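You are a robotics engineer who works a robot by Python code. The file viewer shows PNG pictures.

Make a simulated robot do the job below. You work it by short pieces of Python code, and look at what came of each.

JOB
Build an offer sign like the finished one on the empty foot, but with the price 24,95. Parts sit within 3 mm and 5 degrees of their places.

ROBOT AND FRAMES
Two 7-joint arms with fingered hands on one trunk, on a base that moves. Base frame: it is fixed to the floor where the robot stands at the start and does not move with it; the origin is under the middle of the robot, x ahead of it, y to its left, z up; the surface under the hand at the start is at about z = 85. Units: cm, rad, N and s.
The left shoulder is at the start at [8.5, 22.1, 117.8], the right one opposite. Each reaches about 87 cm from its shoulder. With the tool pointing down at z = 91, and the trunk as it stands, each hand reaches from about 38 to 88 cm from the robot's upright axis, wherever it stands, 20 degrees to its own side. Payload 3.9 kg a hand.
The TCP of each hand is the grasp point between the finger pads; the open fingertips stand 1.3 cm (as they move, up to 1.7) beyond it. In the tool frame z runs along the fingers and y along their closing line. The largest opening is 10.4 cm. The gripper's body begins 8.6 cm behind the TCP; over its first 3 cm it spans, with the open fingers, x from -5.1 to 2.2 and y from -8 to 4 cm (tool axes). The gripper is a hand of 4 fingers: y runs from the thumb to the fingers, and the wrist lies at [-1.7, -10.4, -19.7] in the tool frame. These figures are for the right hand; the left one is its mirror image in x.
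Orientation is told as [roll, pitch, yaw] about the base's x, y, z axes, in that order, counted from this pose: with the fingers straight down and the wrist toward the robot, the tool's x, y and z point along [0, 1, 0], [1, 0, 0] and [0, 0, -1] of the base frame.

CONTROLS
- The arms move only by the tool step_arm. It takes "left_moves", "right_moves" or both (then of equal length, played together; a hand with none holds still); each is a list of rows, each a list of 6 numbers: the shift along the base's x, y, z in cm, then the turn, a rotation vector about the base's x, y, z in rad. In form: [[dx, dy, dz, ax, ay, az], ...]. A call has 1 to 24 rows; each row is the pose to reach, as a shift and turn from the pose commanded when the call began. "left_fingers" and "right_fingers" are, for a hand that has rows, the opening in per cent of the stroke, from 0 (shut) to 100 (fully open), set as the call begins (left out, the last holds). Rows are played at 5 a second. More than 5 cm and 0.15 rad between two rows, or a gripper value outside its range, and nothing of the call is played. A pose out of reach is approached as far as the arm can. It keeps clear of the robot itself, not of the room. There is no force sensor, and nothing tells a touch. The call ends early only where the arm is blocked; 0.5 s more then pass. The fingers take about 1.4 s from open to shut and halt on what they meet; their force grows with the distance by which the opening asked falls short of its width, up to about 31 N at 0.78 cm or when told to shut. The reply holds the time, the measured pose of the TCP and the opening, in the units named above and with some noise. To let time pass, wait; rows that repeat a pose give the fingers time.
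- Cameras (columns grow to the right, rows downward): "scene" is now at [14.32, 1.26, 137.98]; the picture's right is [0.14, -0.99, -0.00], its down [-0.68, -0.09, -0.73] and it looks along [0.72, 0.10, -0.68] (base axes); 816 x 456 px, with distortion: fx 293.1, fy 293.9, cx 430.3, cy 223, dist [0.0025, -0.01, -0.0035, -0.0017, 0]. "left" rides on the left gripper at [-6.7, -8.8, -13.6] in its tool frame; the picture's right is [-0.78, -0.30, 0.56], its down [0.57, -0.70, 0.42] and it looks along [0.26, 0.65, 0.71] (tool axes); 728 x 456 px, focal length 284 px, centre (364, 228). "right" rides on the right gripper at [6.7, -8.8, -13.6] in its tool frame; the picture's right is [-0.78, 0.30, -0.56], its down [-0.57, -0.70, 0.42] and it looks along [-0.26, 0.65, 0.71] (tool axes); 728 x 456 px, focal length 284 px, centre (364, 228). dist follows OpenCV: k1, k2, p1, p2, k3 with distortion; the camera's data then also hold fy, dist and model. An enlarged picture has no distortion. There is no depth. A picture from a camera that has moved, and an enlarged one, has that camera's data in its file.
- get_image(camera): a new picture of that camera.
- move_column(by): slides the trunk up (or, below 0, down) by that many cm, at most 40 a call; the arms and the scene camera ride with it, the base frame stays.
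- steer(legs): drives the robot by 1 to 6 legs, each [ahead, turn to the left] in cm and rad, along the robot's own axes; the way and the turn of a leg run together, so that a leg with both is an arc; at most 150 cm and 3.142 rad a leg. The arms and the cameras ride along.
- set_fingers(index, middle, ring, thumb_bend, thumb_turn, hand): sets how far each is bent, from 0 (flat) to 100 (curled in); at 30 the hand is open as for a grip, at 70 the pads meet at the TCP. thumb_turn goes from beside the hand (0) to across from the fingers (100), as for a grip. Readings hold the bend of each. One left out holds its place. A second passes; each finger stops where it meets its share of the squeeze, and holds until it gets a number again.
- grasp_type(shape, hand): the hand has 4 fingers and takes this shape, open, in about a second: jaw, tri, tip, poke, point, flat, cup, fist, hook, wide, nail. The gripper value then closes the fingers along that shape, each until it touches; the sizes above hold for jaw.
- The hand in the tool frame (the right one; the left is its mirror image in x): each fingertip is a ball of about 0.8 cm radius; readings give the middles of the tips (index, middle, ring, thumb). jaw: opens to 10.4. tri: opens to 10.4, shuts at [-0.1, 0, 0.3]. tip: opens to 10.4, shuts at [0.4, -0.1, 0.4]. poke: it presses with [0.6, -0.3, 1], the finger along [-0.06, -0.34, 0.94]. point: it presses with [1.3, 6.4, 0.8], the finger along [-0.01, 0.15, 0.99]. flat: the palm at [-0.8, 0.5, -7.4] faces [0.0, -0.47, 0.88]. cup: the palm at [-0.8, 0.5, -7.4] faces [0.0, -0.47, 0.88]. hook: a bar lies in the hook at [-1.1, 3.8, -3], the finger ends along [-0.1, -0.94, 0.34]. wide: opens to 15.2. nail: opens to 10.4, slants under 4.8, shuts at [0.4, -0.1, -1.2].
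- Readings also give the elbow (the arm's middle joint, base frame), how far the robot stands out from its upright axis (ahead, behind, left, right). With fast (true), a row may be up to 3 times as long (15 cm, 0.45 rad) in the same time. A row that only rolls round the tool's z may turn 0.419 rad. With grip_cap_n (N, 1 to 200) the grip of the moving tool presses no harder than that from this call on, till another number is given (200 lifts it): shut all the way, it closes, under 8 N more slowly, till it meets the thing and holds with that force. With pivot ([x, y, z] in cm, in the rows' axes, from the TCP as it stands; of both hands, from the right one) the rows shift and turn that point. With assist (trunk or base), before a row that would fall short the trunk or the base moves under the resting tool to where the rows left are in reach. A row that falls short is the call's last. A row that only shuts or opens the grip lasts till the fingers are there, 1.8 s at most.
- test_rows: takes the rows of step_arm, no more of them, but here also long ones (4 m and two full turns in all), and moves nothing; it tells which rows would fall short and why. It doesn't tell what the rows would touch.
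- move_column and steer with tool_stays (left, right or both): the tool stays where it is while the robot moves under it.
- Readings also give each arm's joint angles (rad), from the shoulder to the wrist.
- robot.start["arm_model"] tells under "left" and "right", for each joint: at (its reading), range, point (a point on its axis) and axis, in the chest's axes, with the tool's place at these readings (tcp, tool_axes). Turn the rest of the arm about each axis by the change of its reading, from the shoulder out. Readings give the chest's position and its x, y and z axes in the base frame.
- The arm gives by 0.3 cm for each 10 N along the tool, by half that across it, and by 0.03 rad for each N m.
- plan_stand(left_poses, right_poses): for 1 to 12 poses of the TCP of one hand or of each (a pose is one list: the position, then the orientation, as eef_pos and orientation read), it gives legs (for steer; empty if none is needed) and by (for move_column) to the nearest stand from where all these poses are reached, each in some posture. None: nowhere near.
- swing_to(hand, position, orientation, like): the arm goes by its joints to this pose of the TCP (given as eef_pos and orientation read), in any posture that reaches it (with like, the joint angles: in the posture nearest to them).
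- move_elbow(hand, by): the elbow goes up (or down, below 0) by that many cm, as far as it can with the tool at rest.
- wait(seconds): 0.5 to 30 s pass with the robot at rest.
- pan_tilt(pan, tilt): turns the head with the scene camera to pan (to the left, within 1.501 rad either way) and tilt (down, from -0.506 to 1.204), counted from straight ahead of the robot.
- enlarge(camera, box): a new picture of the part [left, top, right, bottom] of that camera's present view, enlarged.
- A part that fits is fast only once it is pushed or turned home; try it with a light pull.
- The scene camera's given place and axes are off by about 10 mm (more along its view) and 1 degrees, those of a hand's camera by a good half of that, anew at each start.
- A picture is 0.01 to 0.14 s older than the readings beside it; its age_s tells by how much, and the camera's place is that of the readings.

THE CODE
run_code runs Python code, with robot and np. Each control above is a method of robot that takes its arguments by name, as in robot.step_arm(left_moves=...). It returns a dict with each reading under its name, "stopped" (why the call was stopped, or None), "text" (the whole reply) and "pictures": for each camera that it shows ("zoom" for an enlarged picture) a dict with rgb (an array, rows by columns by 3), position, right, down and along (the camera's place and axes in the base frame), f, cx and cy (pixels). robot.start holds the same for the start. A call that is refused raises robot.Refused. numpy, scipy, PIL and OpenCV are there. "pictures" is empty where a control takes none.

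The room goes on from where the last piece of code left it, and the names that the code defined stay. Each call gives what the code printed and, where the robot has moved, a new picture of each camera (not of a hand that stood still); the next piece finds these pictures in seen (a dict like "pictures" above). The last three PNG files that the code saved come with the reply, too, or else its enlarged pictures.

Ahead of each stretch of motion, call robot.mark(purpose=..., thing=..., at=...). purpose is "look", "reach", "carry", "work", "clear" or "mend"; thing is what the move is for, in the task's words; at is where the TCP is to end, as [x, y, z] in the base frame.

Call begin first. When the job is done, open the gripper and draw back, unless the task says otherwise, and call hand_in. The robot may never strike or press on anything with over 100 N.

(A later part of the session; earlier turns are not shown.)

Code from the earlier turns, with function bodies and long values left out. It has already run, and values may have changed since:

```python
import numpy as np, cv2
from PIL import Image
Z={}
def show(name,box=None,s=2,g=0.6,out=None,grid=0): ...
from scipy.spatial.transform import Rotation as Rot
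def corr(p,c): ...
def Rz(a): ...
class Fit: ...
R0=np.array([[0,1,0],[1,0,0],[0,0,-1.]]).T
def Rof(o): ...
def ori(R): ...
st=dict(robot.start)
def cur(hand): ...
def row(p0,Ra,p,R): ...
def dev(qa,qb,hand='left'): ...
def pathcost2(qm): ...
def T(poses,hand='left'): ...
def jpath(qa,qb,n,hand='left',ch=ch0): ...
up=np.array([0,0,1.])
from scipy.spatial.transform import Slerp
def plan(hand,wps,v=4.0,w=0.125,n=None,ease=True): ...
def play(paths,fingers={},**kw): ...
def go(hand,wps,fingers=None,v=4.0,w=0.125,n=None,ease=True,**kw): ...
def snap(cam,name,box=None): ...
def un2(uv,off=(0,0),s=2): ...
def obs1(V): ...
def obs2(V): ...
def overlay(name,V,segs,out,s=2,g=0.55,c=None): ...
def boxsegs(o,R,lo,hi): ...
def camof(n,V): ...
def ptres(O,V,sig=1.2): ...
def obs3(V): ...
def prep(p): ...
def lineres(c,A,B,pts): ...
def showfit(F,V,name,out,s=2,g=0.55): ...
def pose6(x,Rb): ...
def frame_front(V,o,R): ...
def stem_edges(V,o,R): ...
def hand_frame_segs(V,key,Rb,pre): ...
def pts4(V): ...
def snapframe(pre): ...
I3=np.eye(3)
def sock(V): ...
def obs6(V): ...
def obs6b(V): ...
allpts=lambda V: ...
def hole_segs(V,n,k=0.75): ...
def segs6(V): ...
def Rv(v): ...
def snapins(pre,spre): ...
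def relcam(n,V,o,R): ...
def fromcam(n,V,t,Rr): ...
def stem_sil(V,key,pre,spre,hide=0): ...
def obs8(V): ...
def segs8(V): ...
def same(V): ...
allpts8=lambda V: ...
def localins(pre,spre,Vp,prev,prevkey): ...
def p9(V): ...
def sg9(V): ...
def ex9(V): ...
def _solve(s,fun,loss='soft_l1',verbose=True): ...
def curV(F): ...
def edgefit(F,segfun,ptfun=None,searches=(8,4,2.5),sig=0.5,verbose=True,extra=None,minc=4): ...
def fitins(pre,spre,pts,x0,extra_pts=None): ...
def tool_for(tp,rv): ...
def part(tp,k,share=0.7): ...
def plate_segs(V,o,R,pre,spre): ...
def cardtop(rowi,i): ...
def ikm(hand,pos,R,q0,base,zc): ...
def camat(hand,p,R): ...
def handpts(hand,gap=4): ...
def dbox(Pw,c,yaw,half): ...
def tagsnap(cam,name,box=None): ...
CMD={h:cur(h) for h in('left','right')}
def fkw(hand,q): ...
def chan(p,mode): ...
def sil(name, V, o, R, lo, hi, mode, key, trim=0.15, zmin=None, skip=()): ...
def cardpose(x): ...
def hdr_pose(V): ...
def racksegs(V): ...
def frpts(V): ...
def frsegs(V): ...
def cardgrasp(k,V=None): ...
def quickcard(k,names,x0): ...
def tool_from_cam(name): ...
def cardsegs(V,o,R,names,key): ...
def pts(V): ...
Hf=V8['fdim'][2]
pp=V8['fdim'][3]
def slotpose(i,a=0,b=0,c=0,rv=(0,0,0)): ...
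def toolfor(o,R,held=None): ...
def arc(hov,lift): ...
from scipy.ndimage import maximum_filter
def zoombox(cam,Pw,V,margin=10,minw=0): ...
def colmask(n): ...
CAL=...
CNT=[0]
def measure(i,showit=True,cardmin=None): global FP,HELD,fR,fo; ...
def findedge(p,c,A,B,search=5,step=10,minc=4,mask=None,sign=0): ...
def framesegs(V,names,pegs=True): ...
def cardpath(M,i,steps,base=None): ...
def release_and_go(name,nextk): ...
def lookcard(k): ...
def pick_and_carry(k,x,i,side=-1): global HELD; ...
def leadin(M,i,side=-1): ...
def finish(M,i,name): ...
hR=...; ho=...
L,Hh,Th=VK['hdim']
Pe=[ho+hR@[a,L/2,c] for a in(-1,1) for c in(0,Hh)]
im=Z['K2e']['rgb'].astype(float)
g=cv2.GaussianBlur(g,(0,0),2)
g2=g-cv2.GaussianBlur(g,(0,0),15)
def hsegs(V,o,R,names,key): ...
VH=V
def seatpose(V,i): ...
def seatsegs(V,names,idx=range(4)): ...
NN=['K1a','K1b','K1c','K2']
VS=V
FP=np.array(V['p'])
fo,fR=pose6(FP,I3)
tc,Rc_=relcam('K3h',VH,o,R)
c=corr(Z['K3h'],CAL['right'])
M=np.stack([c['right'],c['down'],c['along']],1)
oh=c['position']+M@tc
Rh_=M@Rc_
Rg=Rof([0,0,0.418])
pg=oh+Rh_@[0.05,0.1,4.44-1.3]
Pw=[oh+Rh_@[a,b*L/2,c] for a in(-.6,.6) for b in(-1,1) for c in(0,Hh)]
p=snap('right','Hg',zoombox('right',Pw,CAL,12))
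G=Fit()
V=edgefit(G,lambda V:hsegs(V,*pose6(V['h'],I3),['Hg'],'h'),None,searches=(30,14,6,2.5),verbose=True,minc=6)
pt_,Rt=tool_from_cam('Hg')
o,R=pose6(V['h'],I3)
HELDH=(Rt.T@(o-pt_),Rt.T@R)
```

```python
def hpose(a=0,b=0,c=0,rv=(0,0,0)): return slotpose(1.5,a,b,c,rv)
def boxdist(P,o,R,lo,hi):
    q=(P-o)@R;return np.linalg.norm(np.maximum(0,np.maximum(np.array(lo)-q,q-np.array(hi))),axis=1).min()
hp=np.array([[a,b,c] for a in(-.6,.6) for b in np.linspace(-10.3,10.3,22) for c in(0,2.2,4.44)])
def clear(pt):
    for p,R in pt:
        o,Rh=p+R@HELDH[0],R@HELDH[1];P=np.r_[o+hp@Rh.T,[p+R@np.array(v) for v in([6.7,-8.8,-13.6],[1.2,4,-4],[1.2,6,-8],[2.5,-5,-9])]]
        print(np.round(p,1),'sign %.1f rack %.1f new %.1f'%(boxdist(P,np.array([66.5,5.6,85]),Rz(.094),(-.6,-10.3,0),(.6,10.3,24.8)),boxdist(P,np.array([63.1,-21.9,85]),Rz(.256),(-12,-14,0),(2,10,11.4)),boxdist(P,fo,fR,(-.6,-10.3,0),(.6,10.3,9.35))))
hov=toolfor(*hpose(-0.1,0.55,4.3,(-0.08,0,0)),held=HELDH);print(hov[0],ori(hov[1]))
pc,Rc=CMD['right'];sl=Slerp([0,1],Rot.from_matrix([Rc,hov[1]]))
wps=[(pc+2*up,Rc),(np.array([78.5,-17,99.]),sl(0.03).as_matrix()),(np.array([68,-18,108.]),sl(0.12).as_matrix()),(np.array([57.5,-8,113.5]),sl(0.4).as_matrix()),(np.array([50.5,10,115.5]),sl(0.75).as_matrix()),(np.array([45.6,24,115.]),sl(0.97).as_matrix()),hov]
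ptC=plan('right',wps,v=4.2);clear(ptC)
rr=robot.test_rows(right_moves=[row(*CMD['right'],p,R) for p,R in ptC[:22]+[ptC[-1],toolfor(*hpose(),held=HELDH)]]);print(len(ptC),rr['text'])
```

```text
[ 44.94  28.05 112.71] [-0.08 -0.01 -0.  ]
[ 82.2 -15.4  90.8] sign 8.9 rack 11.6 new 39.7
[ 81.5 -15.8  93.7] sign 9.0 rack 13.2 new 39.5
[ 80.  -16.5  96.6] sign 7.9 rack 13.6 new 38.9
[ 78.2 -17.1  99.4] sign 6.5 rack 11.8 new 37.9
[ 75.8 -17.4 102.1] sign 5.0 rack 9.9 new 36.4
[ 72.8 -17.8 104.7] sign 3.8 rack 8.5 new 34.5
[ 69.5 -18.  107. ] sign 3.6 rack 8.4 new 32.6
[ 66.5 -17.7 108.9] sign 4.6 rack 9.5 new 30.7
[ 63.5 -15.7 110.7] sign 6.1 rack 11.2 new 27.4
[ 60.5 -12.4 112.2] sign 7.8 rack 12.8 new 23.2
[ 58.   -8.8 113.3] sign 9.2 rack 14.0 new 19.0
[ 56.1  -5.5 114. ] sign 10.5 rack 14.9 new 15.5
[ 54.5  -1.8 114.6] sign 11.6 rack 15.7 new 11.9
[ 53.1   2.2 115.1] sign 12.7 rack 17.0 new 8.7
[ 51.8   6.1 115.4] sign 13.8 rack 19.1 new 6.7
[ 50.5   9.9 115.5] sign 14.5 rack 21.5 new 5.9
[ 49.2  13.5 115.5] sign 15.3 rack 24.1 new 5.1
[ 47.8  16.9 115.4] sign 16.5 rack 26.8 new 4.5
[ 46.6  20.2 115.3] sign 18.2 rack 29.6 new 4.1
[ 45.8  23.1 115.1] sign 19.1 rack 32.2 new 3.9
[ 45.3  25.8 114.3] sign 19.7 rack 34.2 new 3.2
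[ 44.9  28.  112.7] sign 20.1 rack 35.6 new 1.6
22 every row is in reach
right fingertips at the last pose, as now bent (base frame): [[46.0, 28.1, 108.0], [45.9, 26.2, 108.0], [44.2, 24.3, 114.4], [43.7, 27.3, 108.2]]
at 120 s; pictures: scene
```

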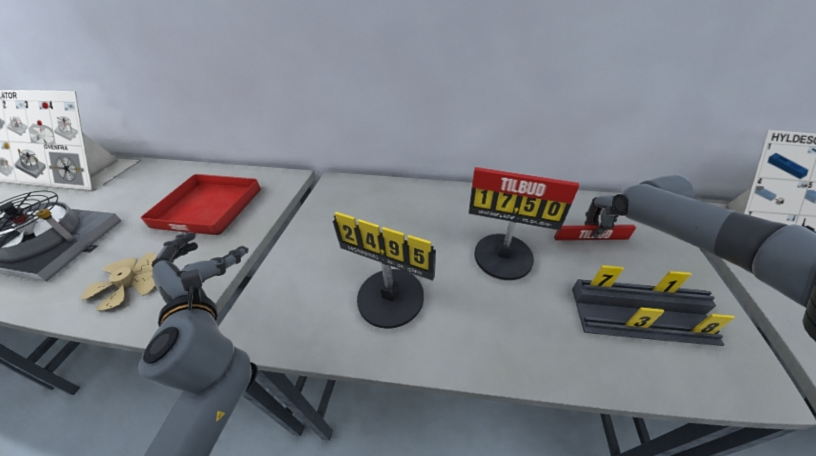

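```python
def redmask(n):
    p=Z[n];m=maximum_filter((chan(p,'r')>45)&(chan(p,'y')<25),13)
    p['mask']=lambda x:m[int(x[1]),int(x[0])]
def measureH(outs=(('Rl','a'),('Sf','b'),('Rf','c')),cards=True):
    global FP,HELDH,fo,fR
    CNT[0]+=1;tg='%02d'%CNT[0];W=CAL['W'];L,Hh,Th=CAL['hdim']
    pa,Ra=cur('right');o,R=pa+Ra@HELDH[0],Ra@HELDH[1]
    def pts(b0,b1): return [o+R@[a,b,c] for a in(-.6,.6) for b in(b0,b1) for c in(0,Hh)]+[fo+fR@[a,b,c] for a in(-.6,.6) for b in(b0,b1) for c in((0,8.6) if b1-b0>15 else (5.5,8.6))]
    names={}
    for cam,Lb,sufs in(('right','R','flr'),('scene','S','f')):
        for suf in sufs:
            Pw={'f':pts(-W/2,W/2),'l':pts(3,W/2),'r':pts(-W/2,-4)}[suf]
            n=Lb+tg+suf;p=snap(cam,n,zoombox(cam,Pw,CAL,10 if cam=='right' else 5));p['stop']='s'+Lb+tg;names[Lb+suf]=n
            Z[n+'m']=dict(p);colmask(n+'m');Z[n+'y']=dict(p);redmask(n+'y')
    G=Fit();G.fixed=dict(CAL);G.add('p',FP,[.3,.3,.1,.006,.004,.02]);pt_,Rt=tool_from_cam(names['Rf']);o,R=pt_+Rt@HELDH[0],Rt@HELDH[1]
    G.add('h',list(o)+list(Rot.from_matrix(R).as_rotvec()),[1,1,1,.2,.2,.2])
    G.add('sR'+tg,[0]*6,[.2]*3+[.002]*3);G.add('sS'+tg,[0]*6,[.08]*3+[.0012]*3)
    nn=list(names.values())
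    def sg(V): return hsegs(V,*pose6(V['h'],I3),nn,'h')+framesegs(V,[n+'m' for n in nn])+(seatsegs(V,[n+'y' for n in nn]) if cards else [])
    V=edgefit(G,sg,None,searches=(22,12,5,2.5),verbose=False,minc=8)
    FP=np.array(V['p']);fo,fR=pose6(FP,I3);o,R=pose6(V['h'],I3);so,_=hpose()
    rel=fR.T@(o-so);rv=Rot.from_matrix(fR.T@R).as_rotvec()
    tc,Rc_=relcam(names['Rf'],V,o,R);c=corr(Z[names['Rf']],CAL['right']);M=np.stack([c['right'],c['down'],c['along']],1)
    HELDH=(Rt.T@(c['position']+M@tc-pt_),Rt.T@M@Rc_)
    print('header',np.round(rel,3).tolist(),'rot',np.round(rv,4).tolist(),'| frame',np.round(FP,3).tolist(),'| rms %.2f'%np.sqrt(np.mean(G.res**2)),'| held',HELDH[0],np.round(Rot.from_matrix(R0@HELDH[1]).as_rotvec(),3).tolist())
    print(' left',np.round(fR.T@(o+R@[0,9.5,0]-so),3).tolist(),'right',np.round(fR.T@(o+R@[0,-9.5,0]-so),3).tolist())
    G.S=[((s[0][:-1] if s[0][-1] in 'my' else s[0]),)+tuple(s[1:]) for s in G.S]
    for k,out in outs: showfit(G,V,names[k],out,g=.55)
    return dict(o=o,R=R,rel=rel,rv=rv,G=G,V=V,names=names)
def hpath(M,steps,base=None):
    pc,Rc=base or CMD['right'];t=Rc.T@(M['o']-pc);Rh=Rc.T@M['R']
    return [toolfor(*hpose(s[0],s[1],s[2],(s[3],s[4] if len(s)>4 else 0,s[5] if len(s)>5 else 0)),held=(t,Rh)) for s in steps]
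robot.mark(purpose='carry',thing='TILBUD header to the top of the sign',at=[float(a) for a in toolfor(*hpose(),held=HELDH)[0]])
play({'right':ptC})
H1=measureH()
```

```text
right err [-0.12 -0.23  0.03] [0.0, 0.001, 0.002]
right [44.82, 27.82, 112.74] [-0.08, -0.006, -0.003] gap 0.58 q [1.991, 0.344, -1.452, 1.658, 1.389, -1.663, 1.92] elbow [38.25, -7.3, 135.03] chest [-0.03, -0.18, 121.04] t 125.4
header [-0.363, 0.06, 4.483] rot [-0.0817, 0.0028, -0.017] | frame [44.768, 27.098, 98.017, -0.0, -0.001, -0.034] | rms 0.82 | held [-0.15 -0.34  2.95] [-0.004, 0.011, -0.047]
 left [-0.203, 9.527, 3.707] right [-0.523, -9.407, 5.258]
at 125 s; pictures: scene, right, a.png, b.png, c.png
```

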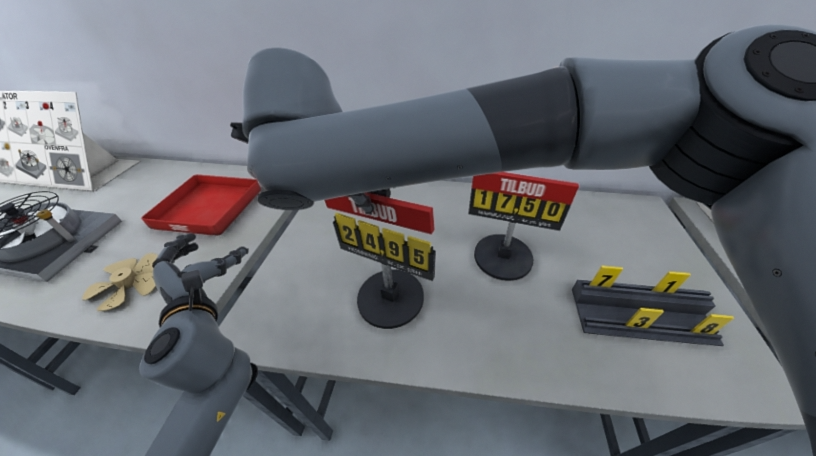

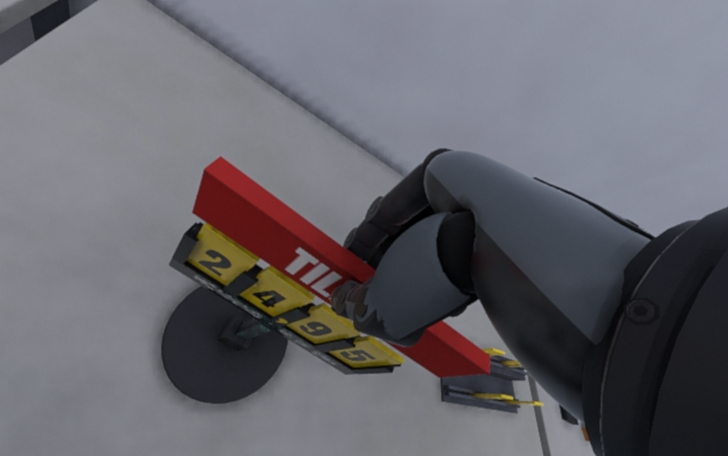

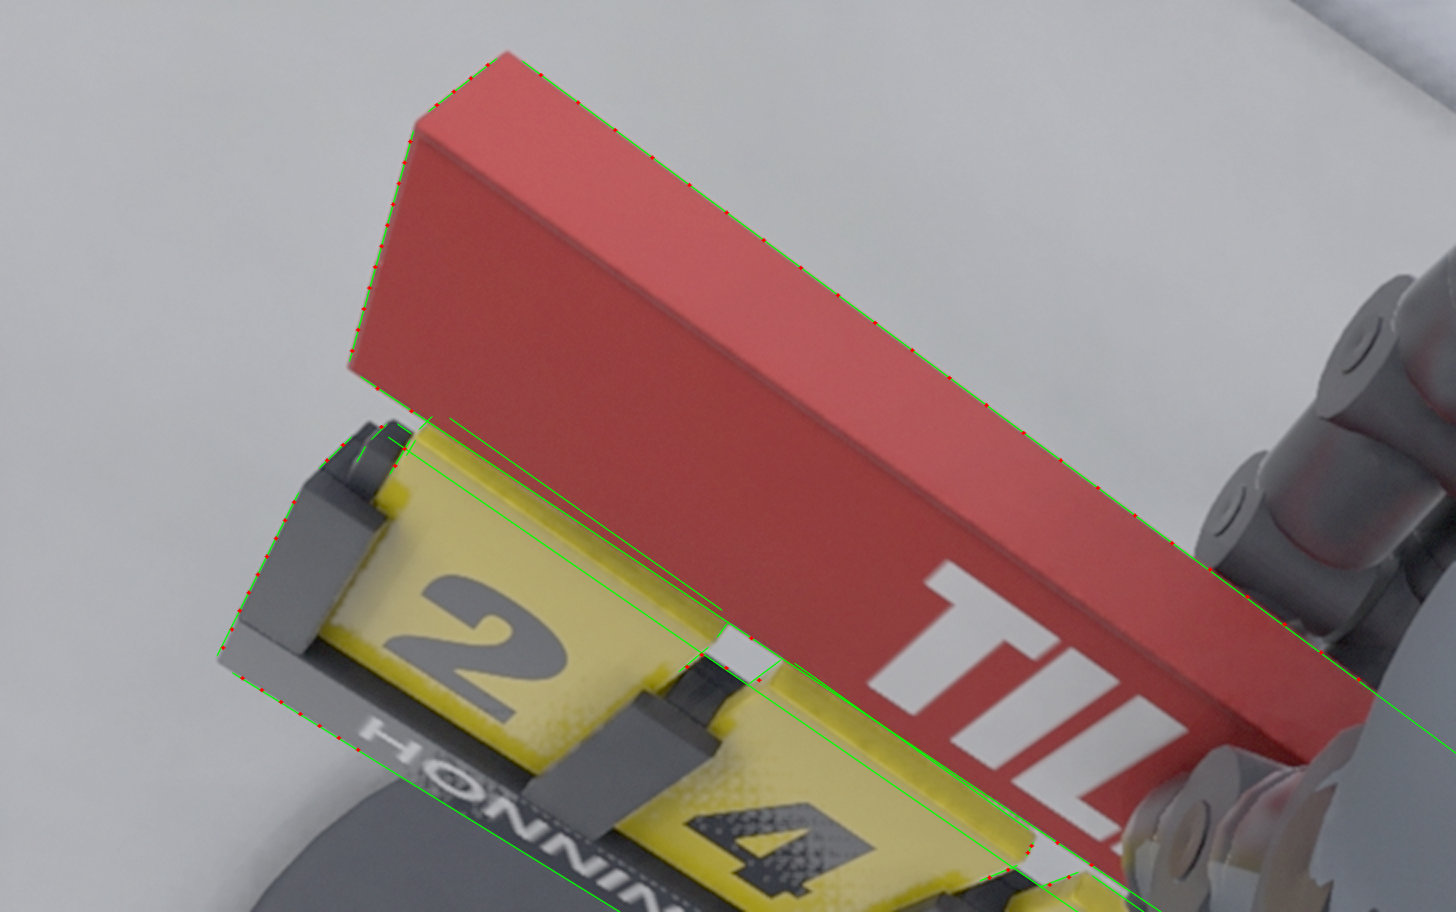

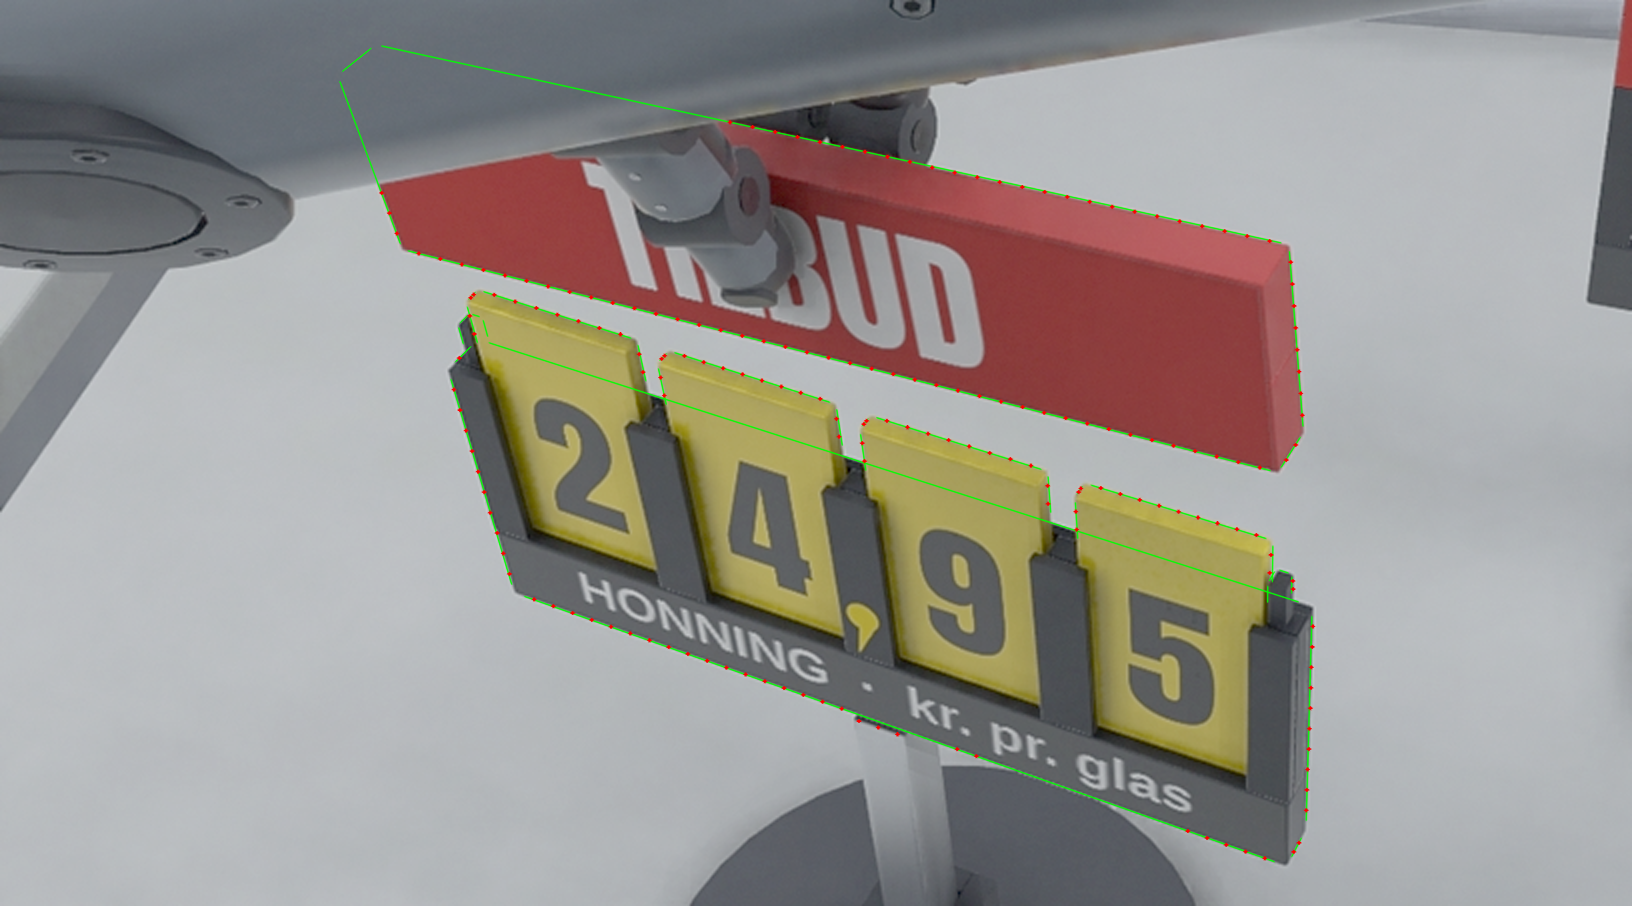

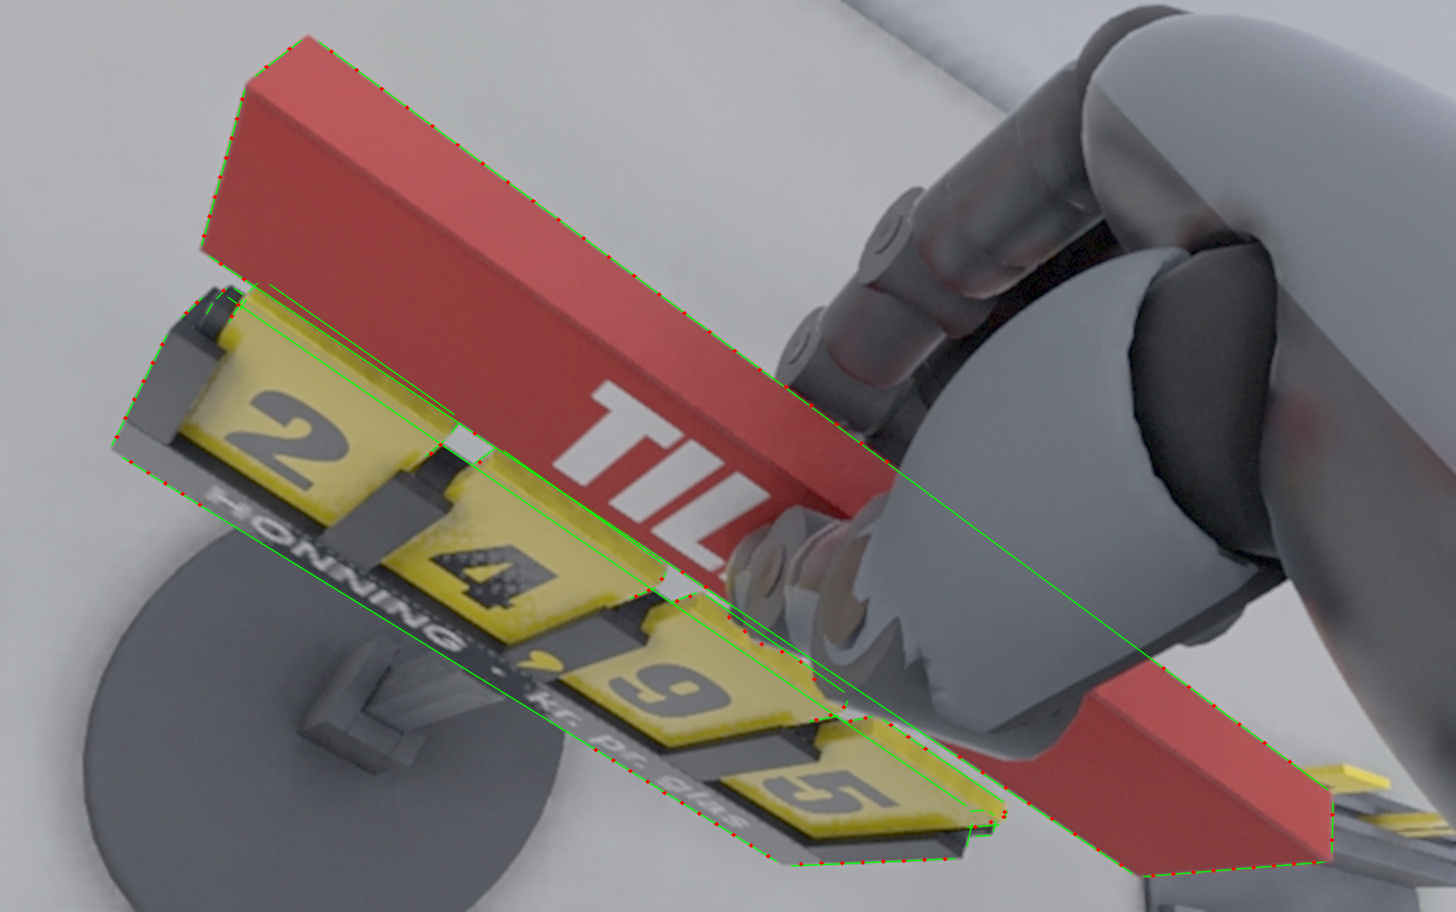

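```python
robot.mark(purpose='work',thing='TILBUD header over the digits',at=[float(a) for a in toolfor(*hpose(),held=HELDH)[0]])
play({'right':hpath(H1,[(0.0,0.25,3.9,-0.08),(0.02,0.27,3.3,-0.08),(0.02,0.27,2.92,-0.08)])})
H2=measureH()
```

```text
right err [-0.09 -0.03 -0.03] [0.001, 0.002, -0.001]
right [45.22, 28.22, 111.12] [-0.078, -0.007, 0.011] gap 0.58 q [1.969, 0.335, -1.473, 1.656, 1.36, -1.637, 1.918] elbow [38.34, -6.86, 133.9] chest [0.09, -0.04, 121.02] t 127.2
header [0.025, 0.376, 2.928] rot [-0.0822, 0.0017, -0.0007] | frame [44.789, 27.116, 98.004, -0.001, -0.002, -0.034] | rms 0.73 | held [-0.15 -0.34  2.94] [-0.004, 0.012, -0.047]
 left [0.032, 9.844, 2.148] right [0.019, -9.092, 3.708]
at 127 s; pictures: scene, right, a.png, b.png, c.png
```

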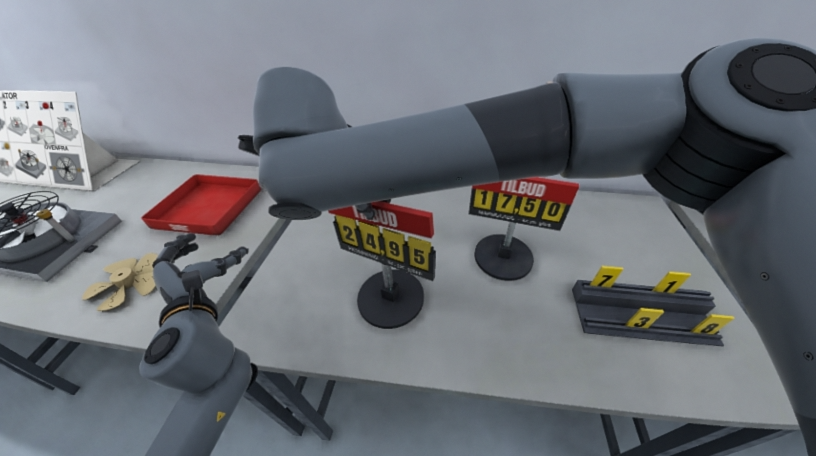

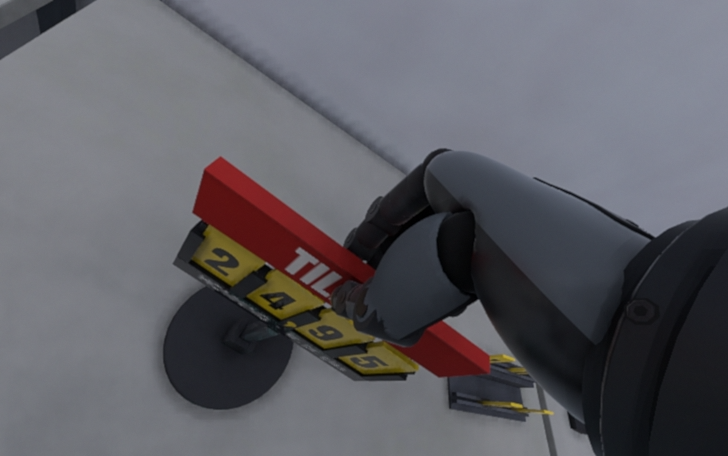

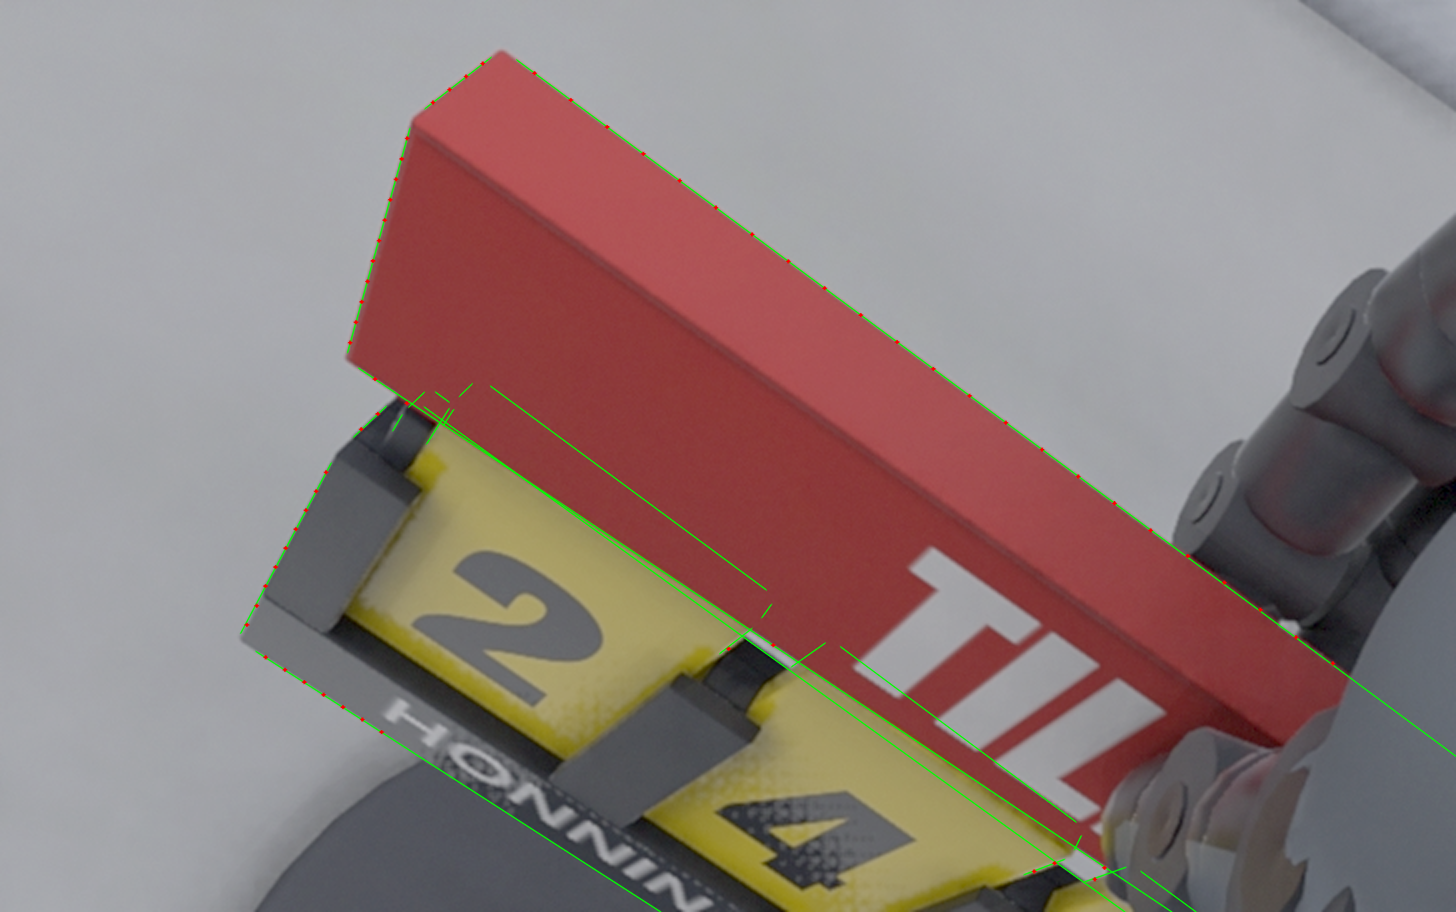

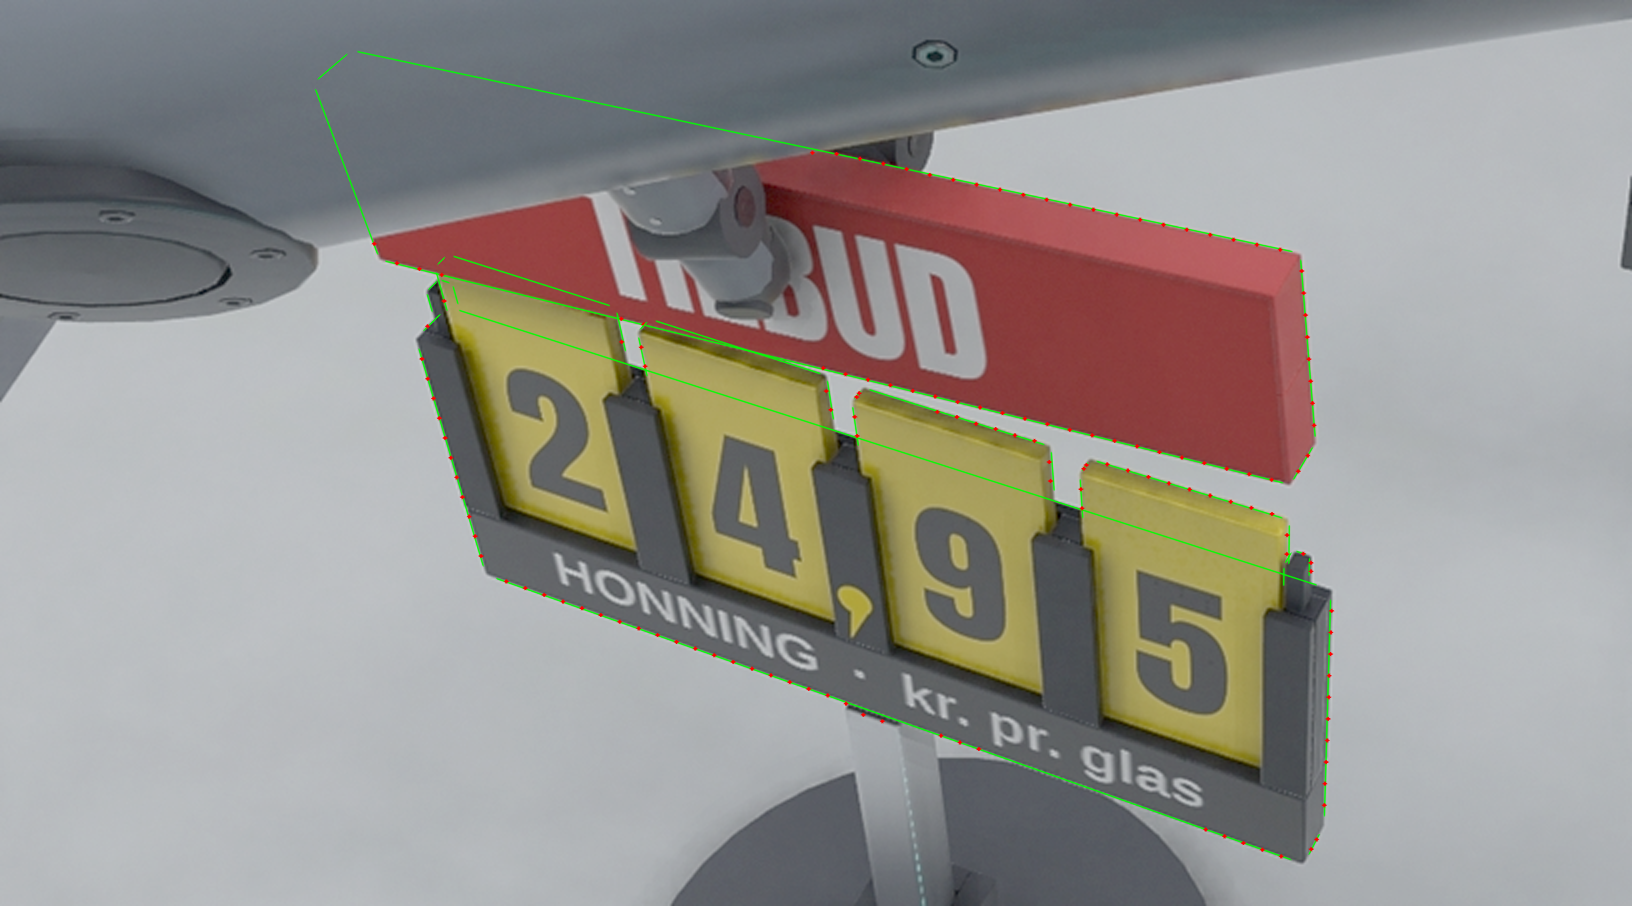

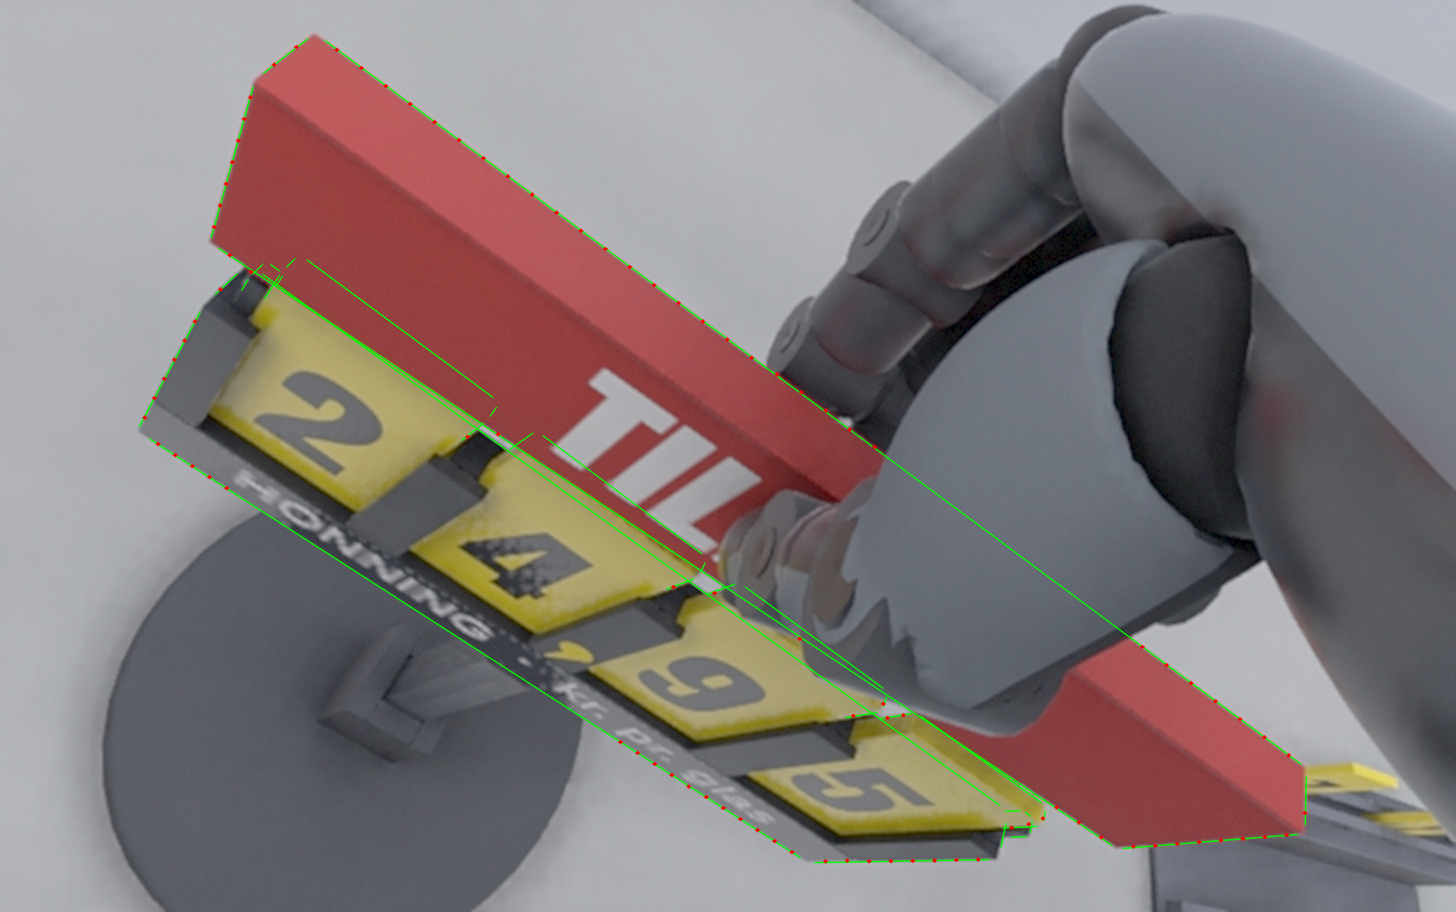

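```python
play({'right':hpath(H2,[(0.025,0.35,2.6,-0.082,0.0017,-0.0007),(0.025,0.33,2.25,-0.082,0.0017,-0.0007)])})
H3=measureH()
```

```text
right err [-0.   -0.04  0.21] [0.001, 0.002, -0.002]
right [45.31, 28.16, 110.68] [-0.078, -0.007, 0.011] gap 0.47 q [1.96, 0.332, -1.48, 1.66, 1.349, -1.63, 1.923] elbow [38.68, -6.93, 133.91] chest [0.09, -0.04, 121.02] t 127.9
header [0.028, 0.356, 2.344] rot [-0.093, -0.0017, -0.0153] | frame [44.79, 27.103, 98.005, -0.001, -0.002, -0.034] | rms 0.53 | held [-0.16 -0.39  2.95] [-0.016, 0.01, -0.062]
 left [0.174, 9.814, 1.462] right [-0.117, -9.102, 3.226]
at 128 s; pictures: scene, right, a.png, b.png, c.png
```

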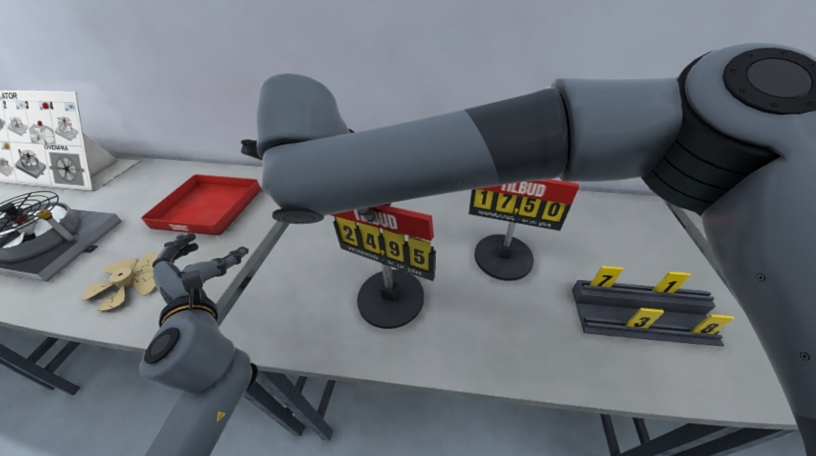

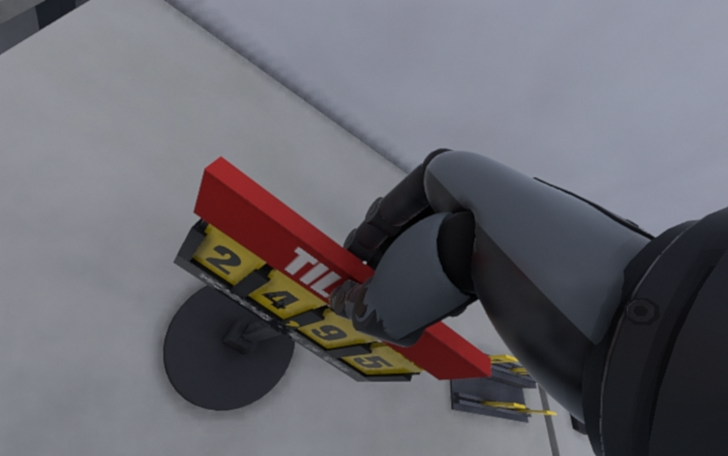

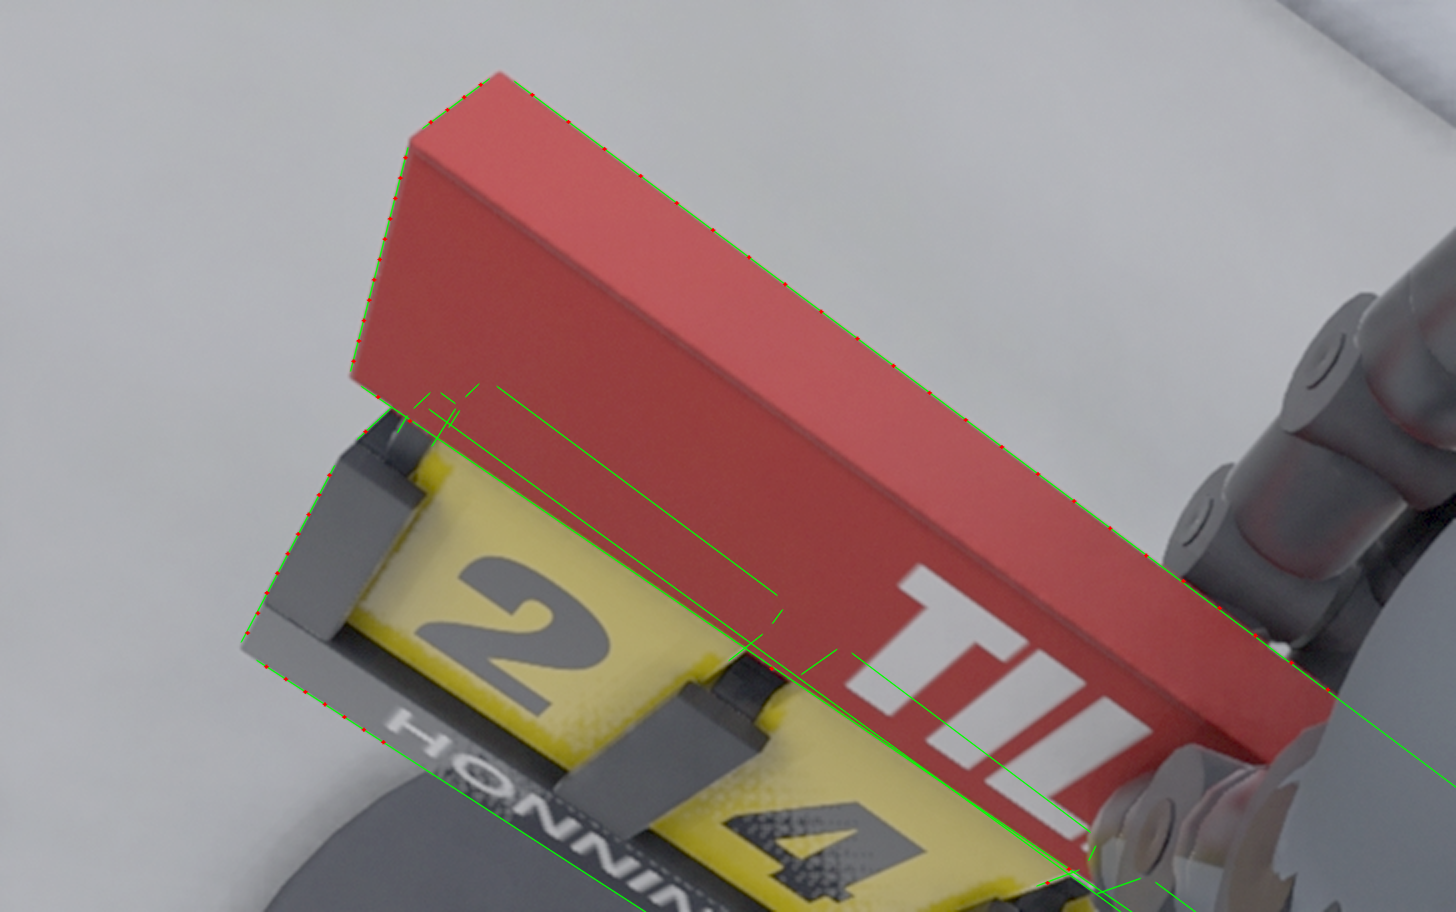

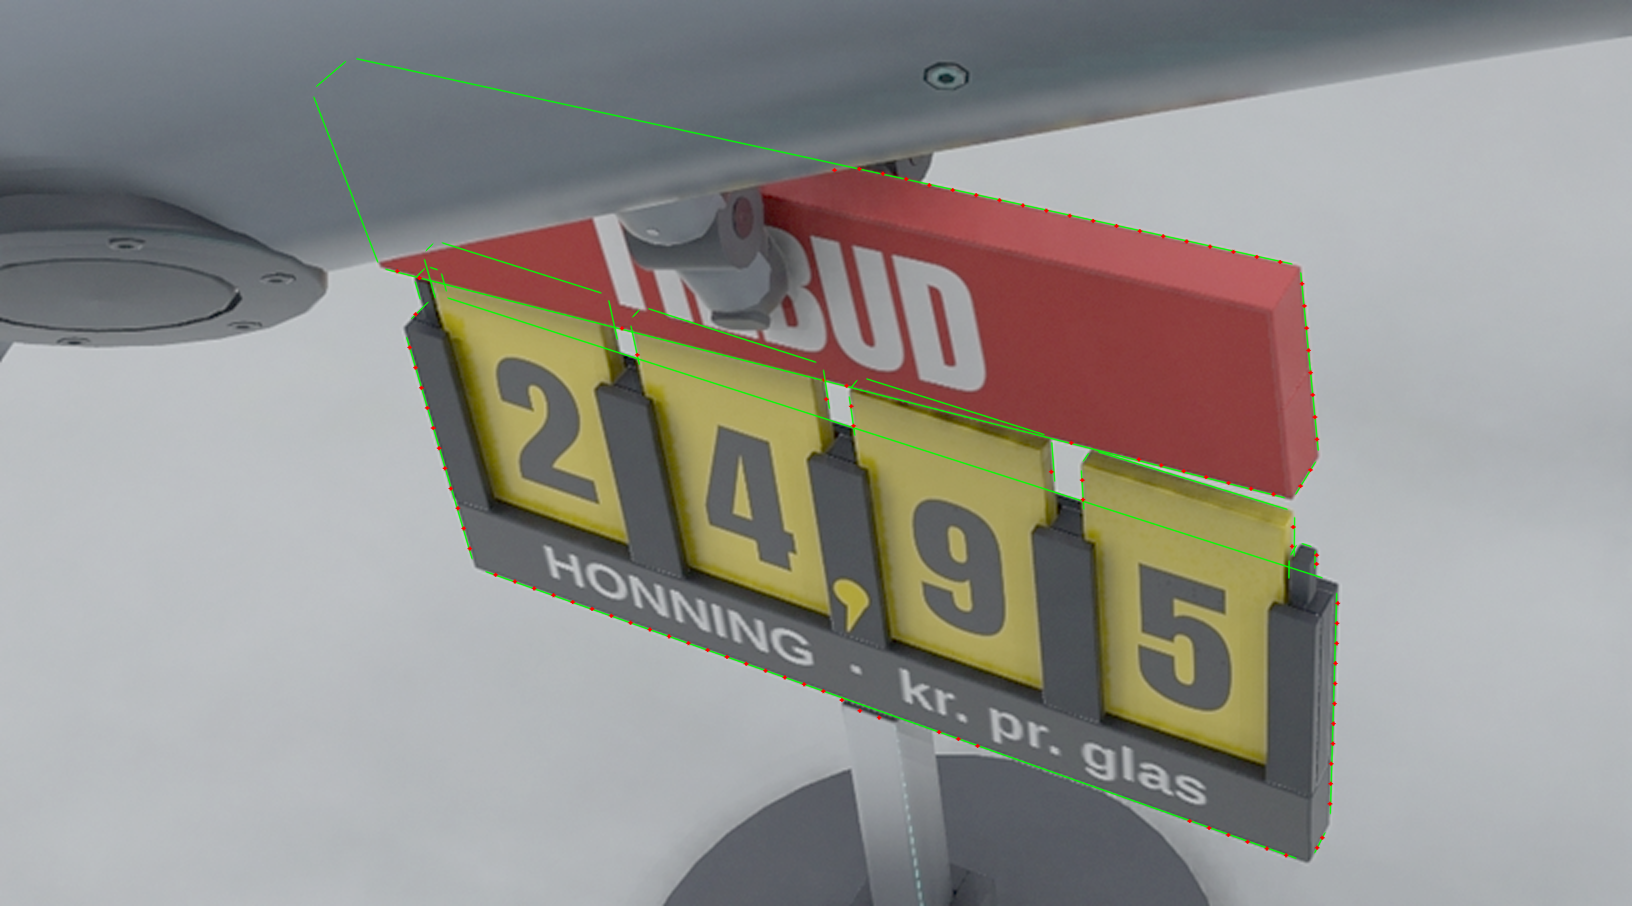

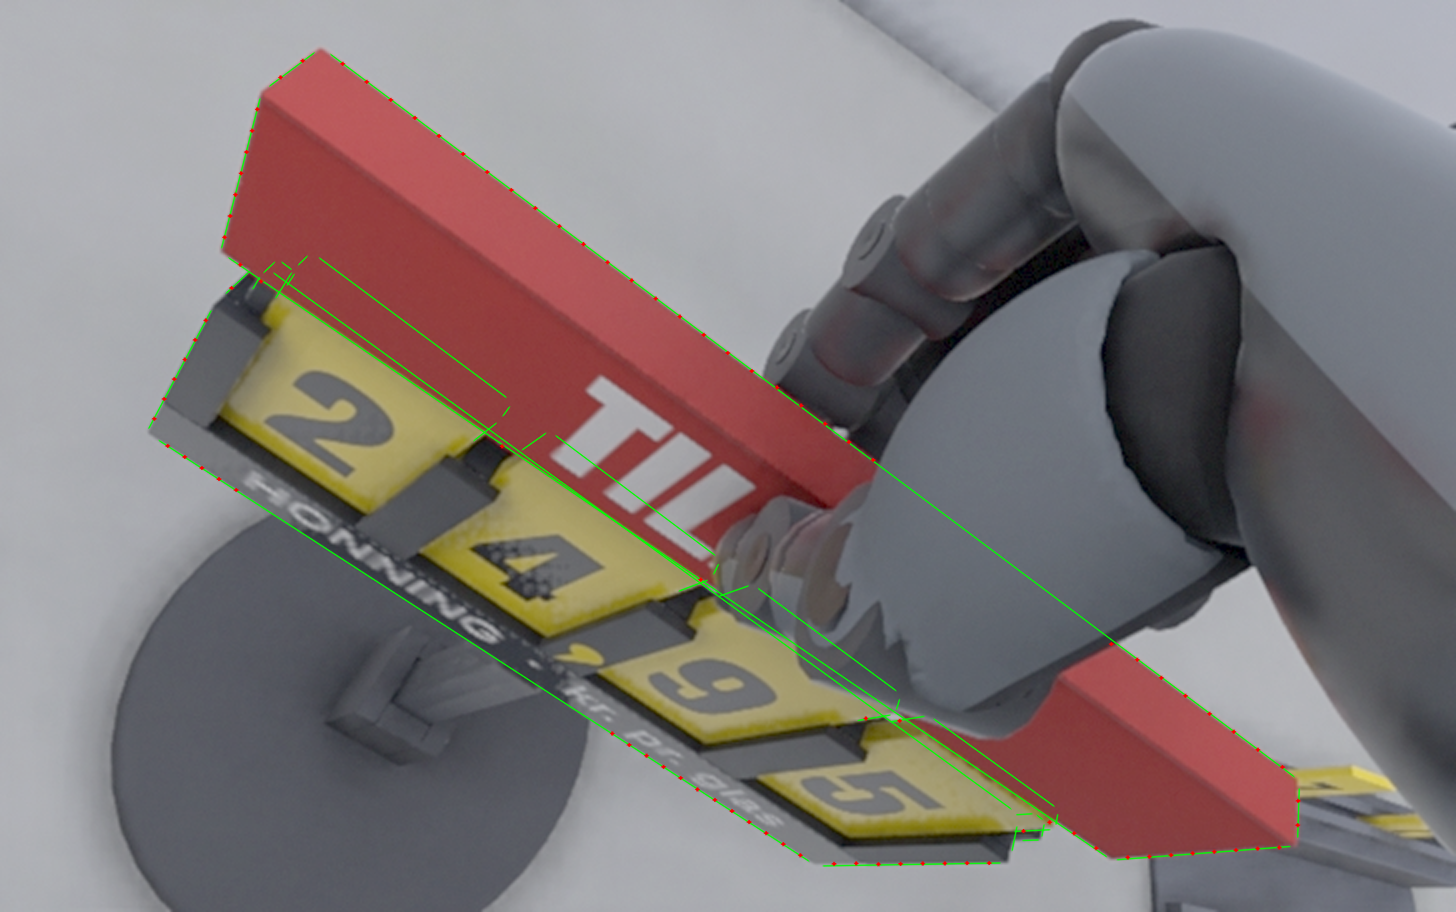

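```python
for k in ['H1','H2','H3']:
    M=globals()[k];s=Z[M['names']['Rf']]['st'];print(k,s['right_fingertips'],{a:s[a] for a in s if 'right' in a and ('bend' in a or 'finger' in a) and a!='right_fingertips'})
r=robot.get_image(camera='right');print(r['text'])
H3b=measureH(outs=(('Rr','a'),))
```

```text
H1 [[0.86, 0.96, 0.4], [-1.08, 0.88, 0.39], [-2.95, -0.53, -6.53], [-0.03, -1.26, 0.17]] {'right_finger_gap': 0.58, 'right_bend': [69.0, 69.0, 100.0, 65.0, 100.0]}
H2 [[0.86, 0.96, 0.4], [-1.08, 0.88, 0.39], [-2.95, -0.53, -6.53], [-0.03, -1.26, 0.17]] {'right_finger_gap': 0.58, 'right_bend': [69.0, 69.0, 100.0, 65.0, 100.0]}
H3 [[0.74, 0.83, 0.34], [-1.07, 0.77, 0.35], [-2.95, -0.53, -6.53], [0.09, -1.32, 0.23]] {'right_finger_gap': 0.47, 'right_bend': [69.0, 70.0, 100.0, 65.0, 100.0]}
taken
header [0.029, 0.356, 2.343] rot [-0.093, -0.0018, -0.0153] | frame [44.788, 27.102, 98.005, -0.001, -0.002, -0.034] | rms 0.54 | held [-0.16 -0.39  2.95] [-0.016, 0.01, -0.062]
 left [0.175, 9.814, 1.461] right [-0.118, -9.102, 3.225]
at 128 s; pictures: a.png
```

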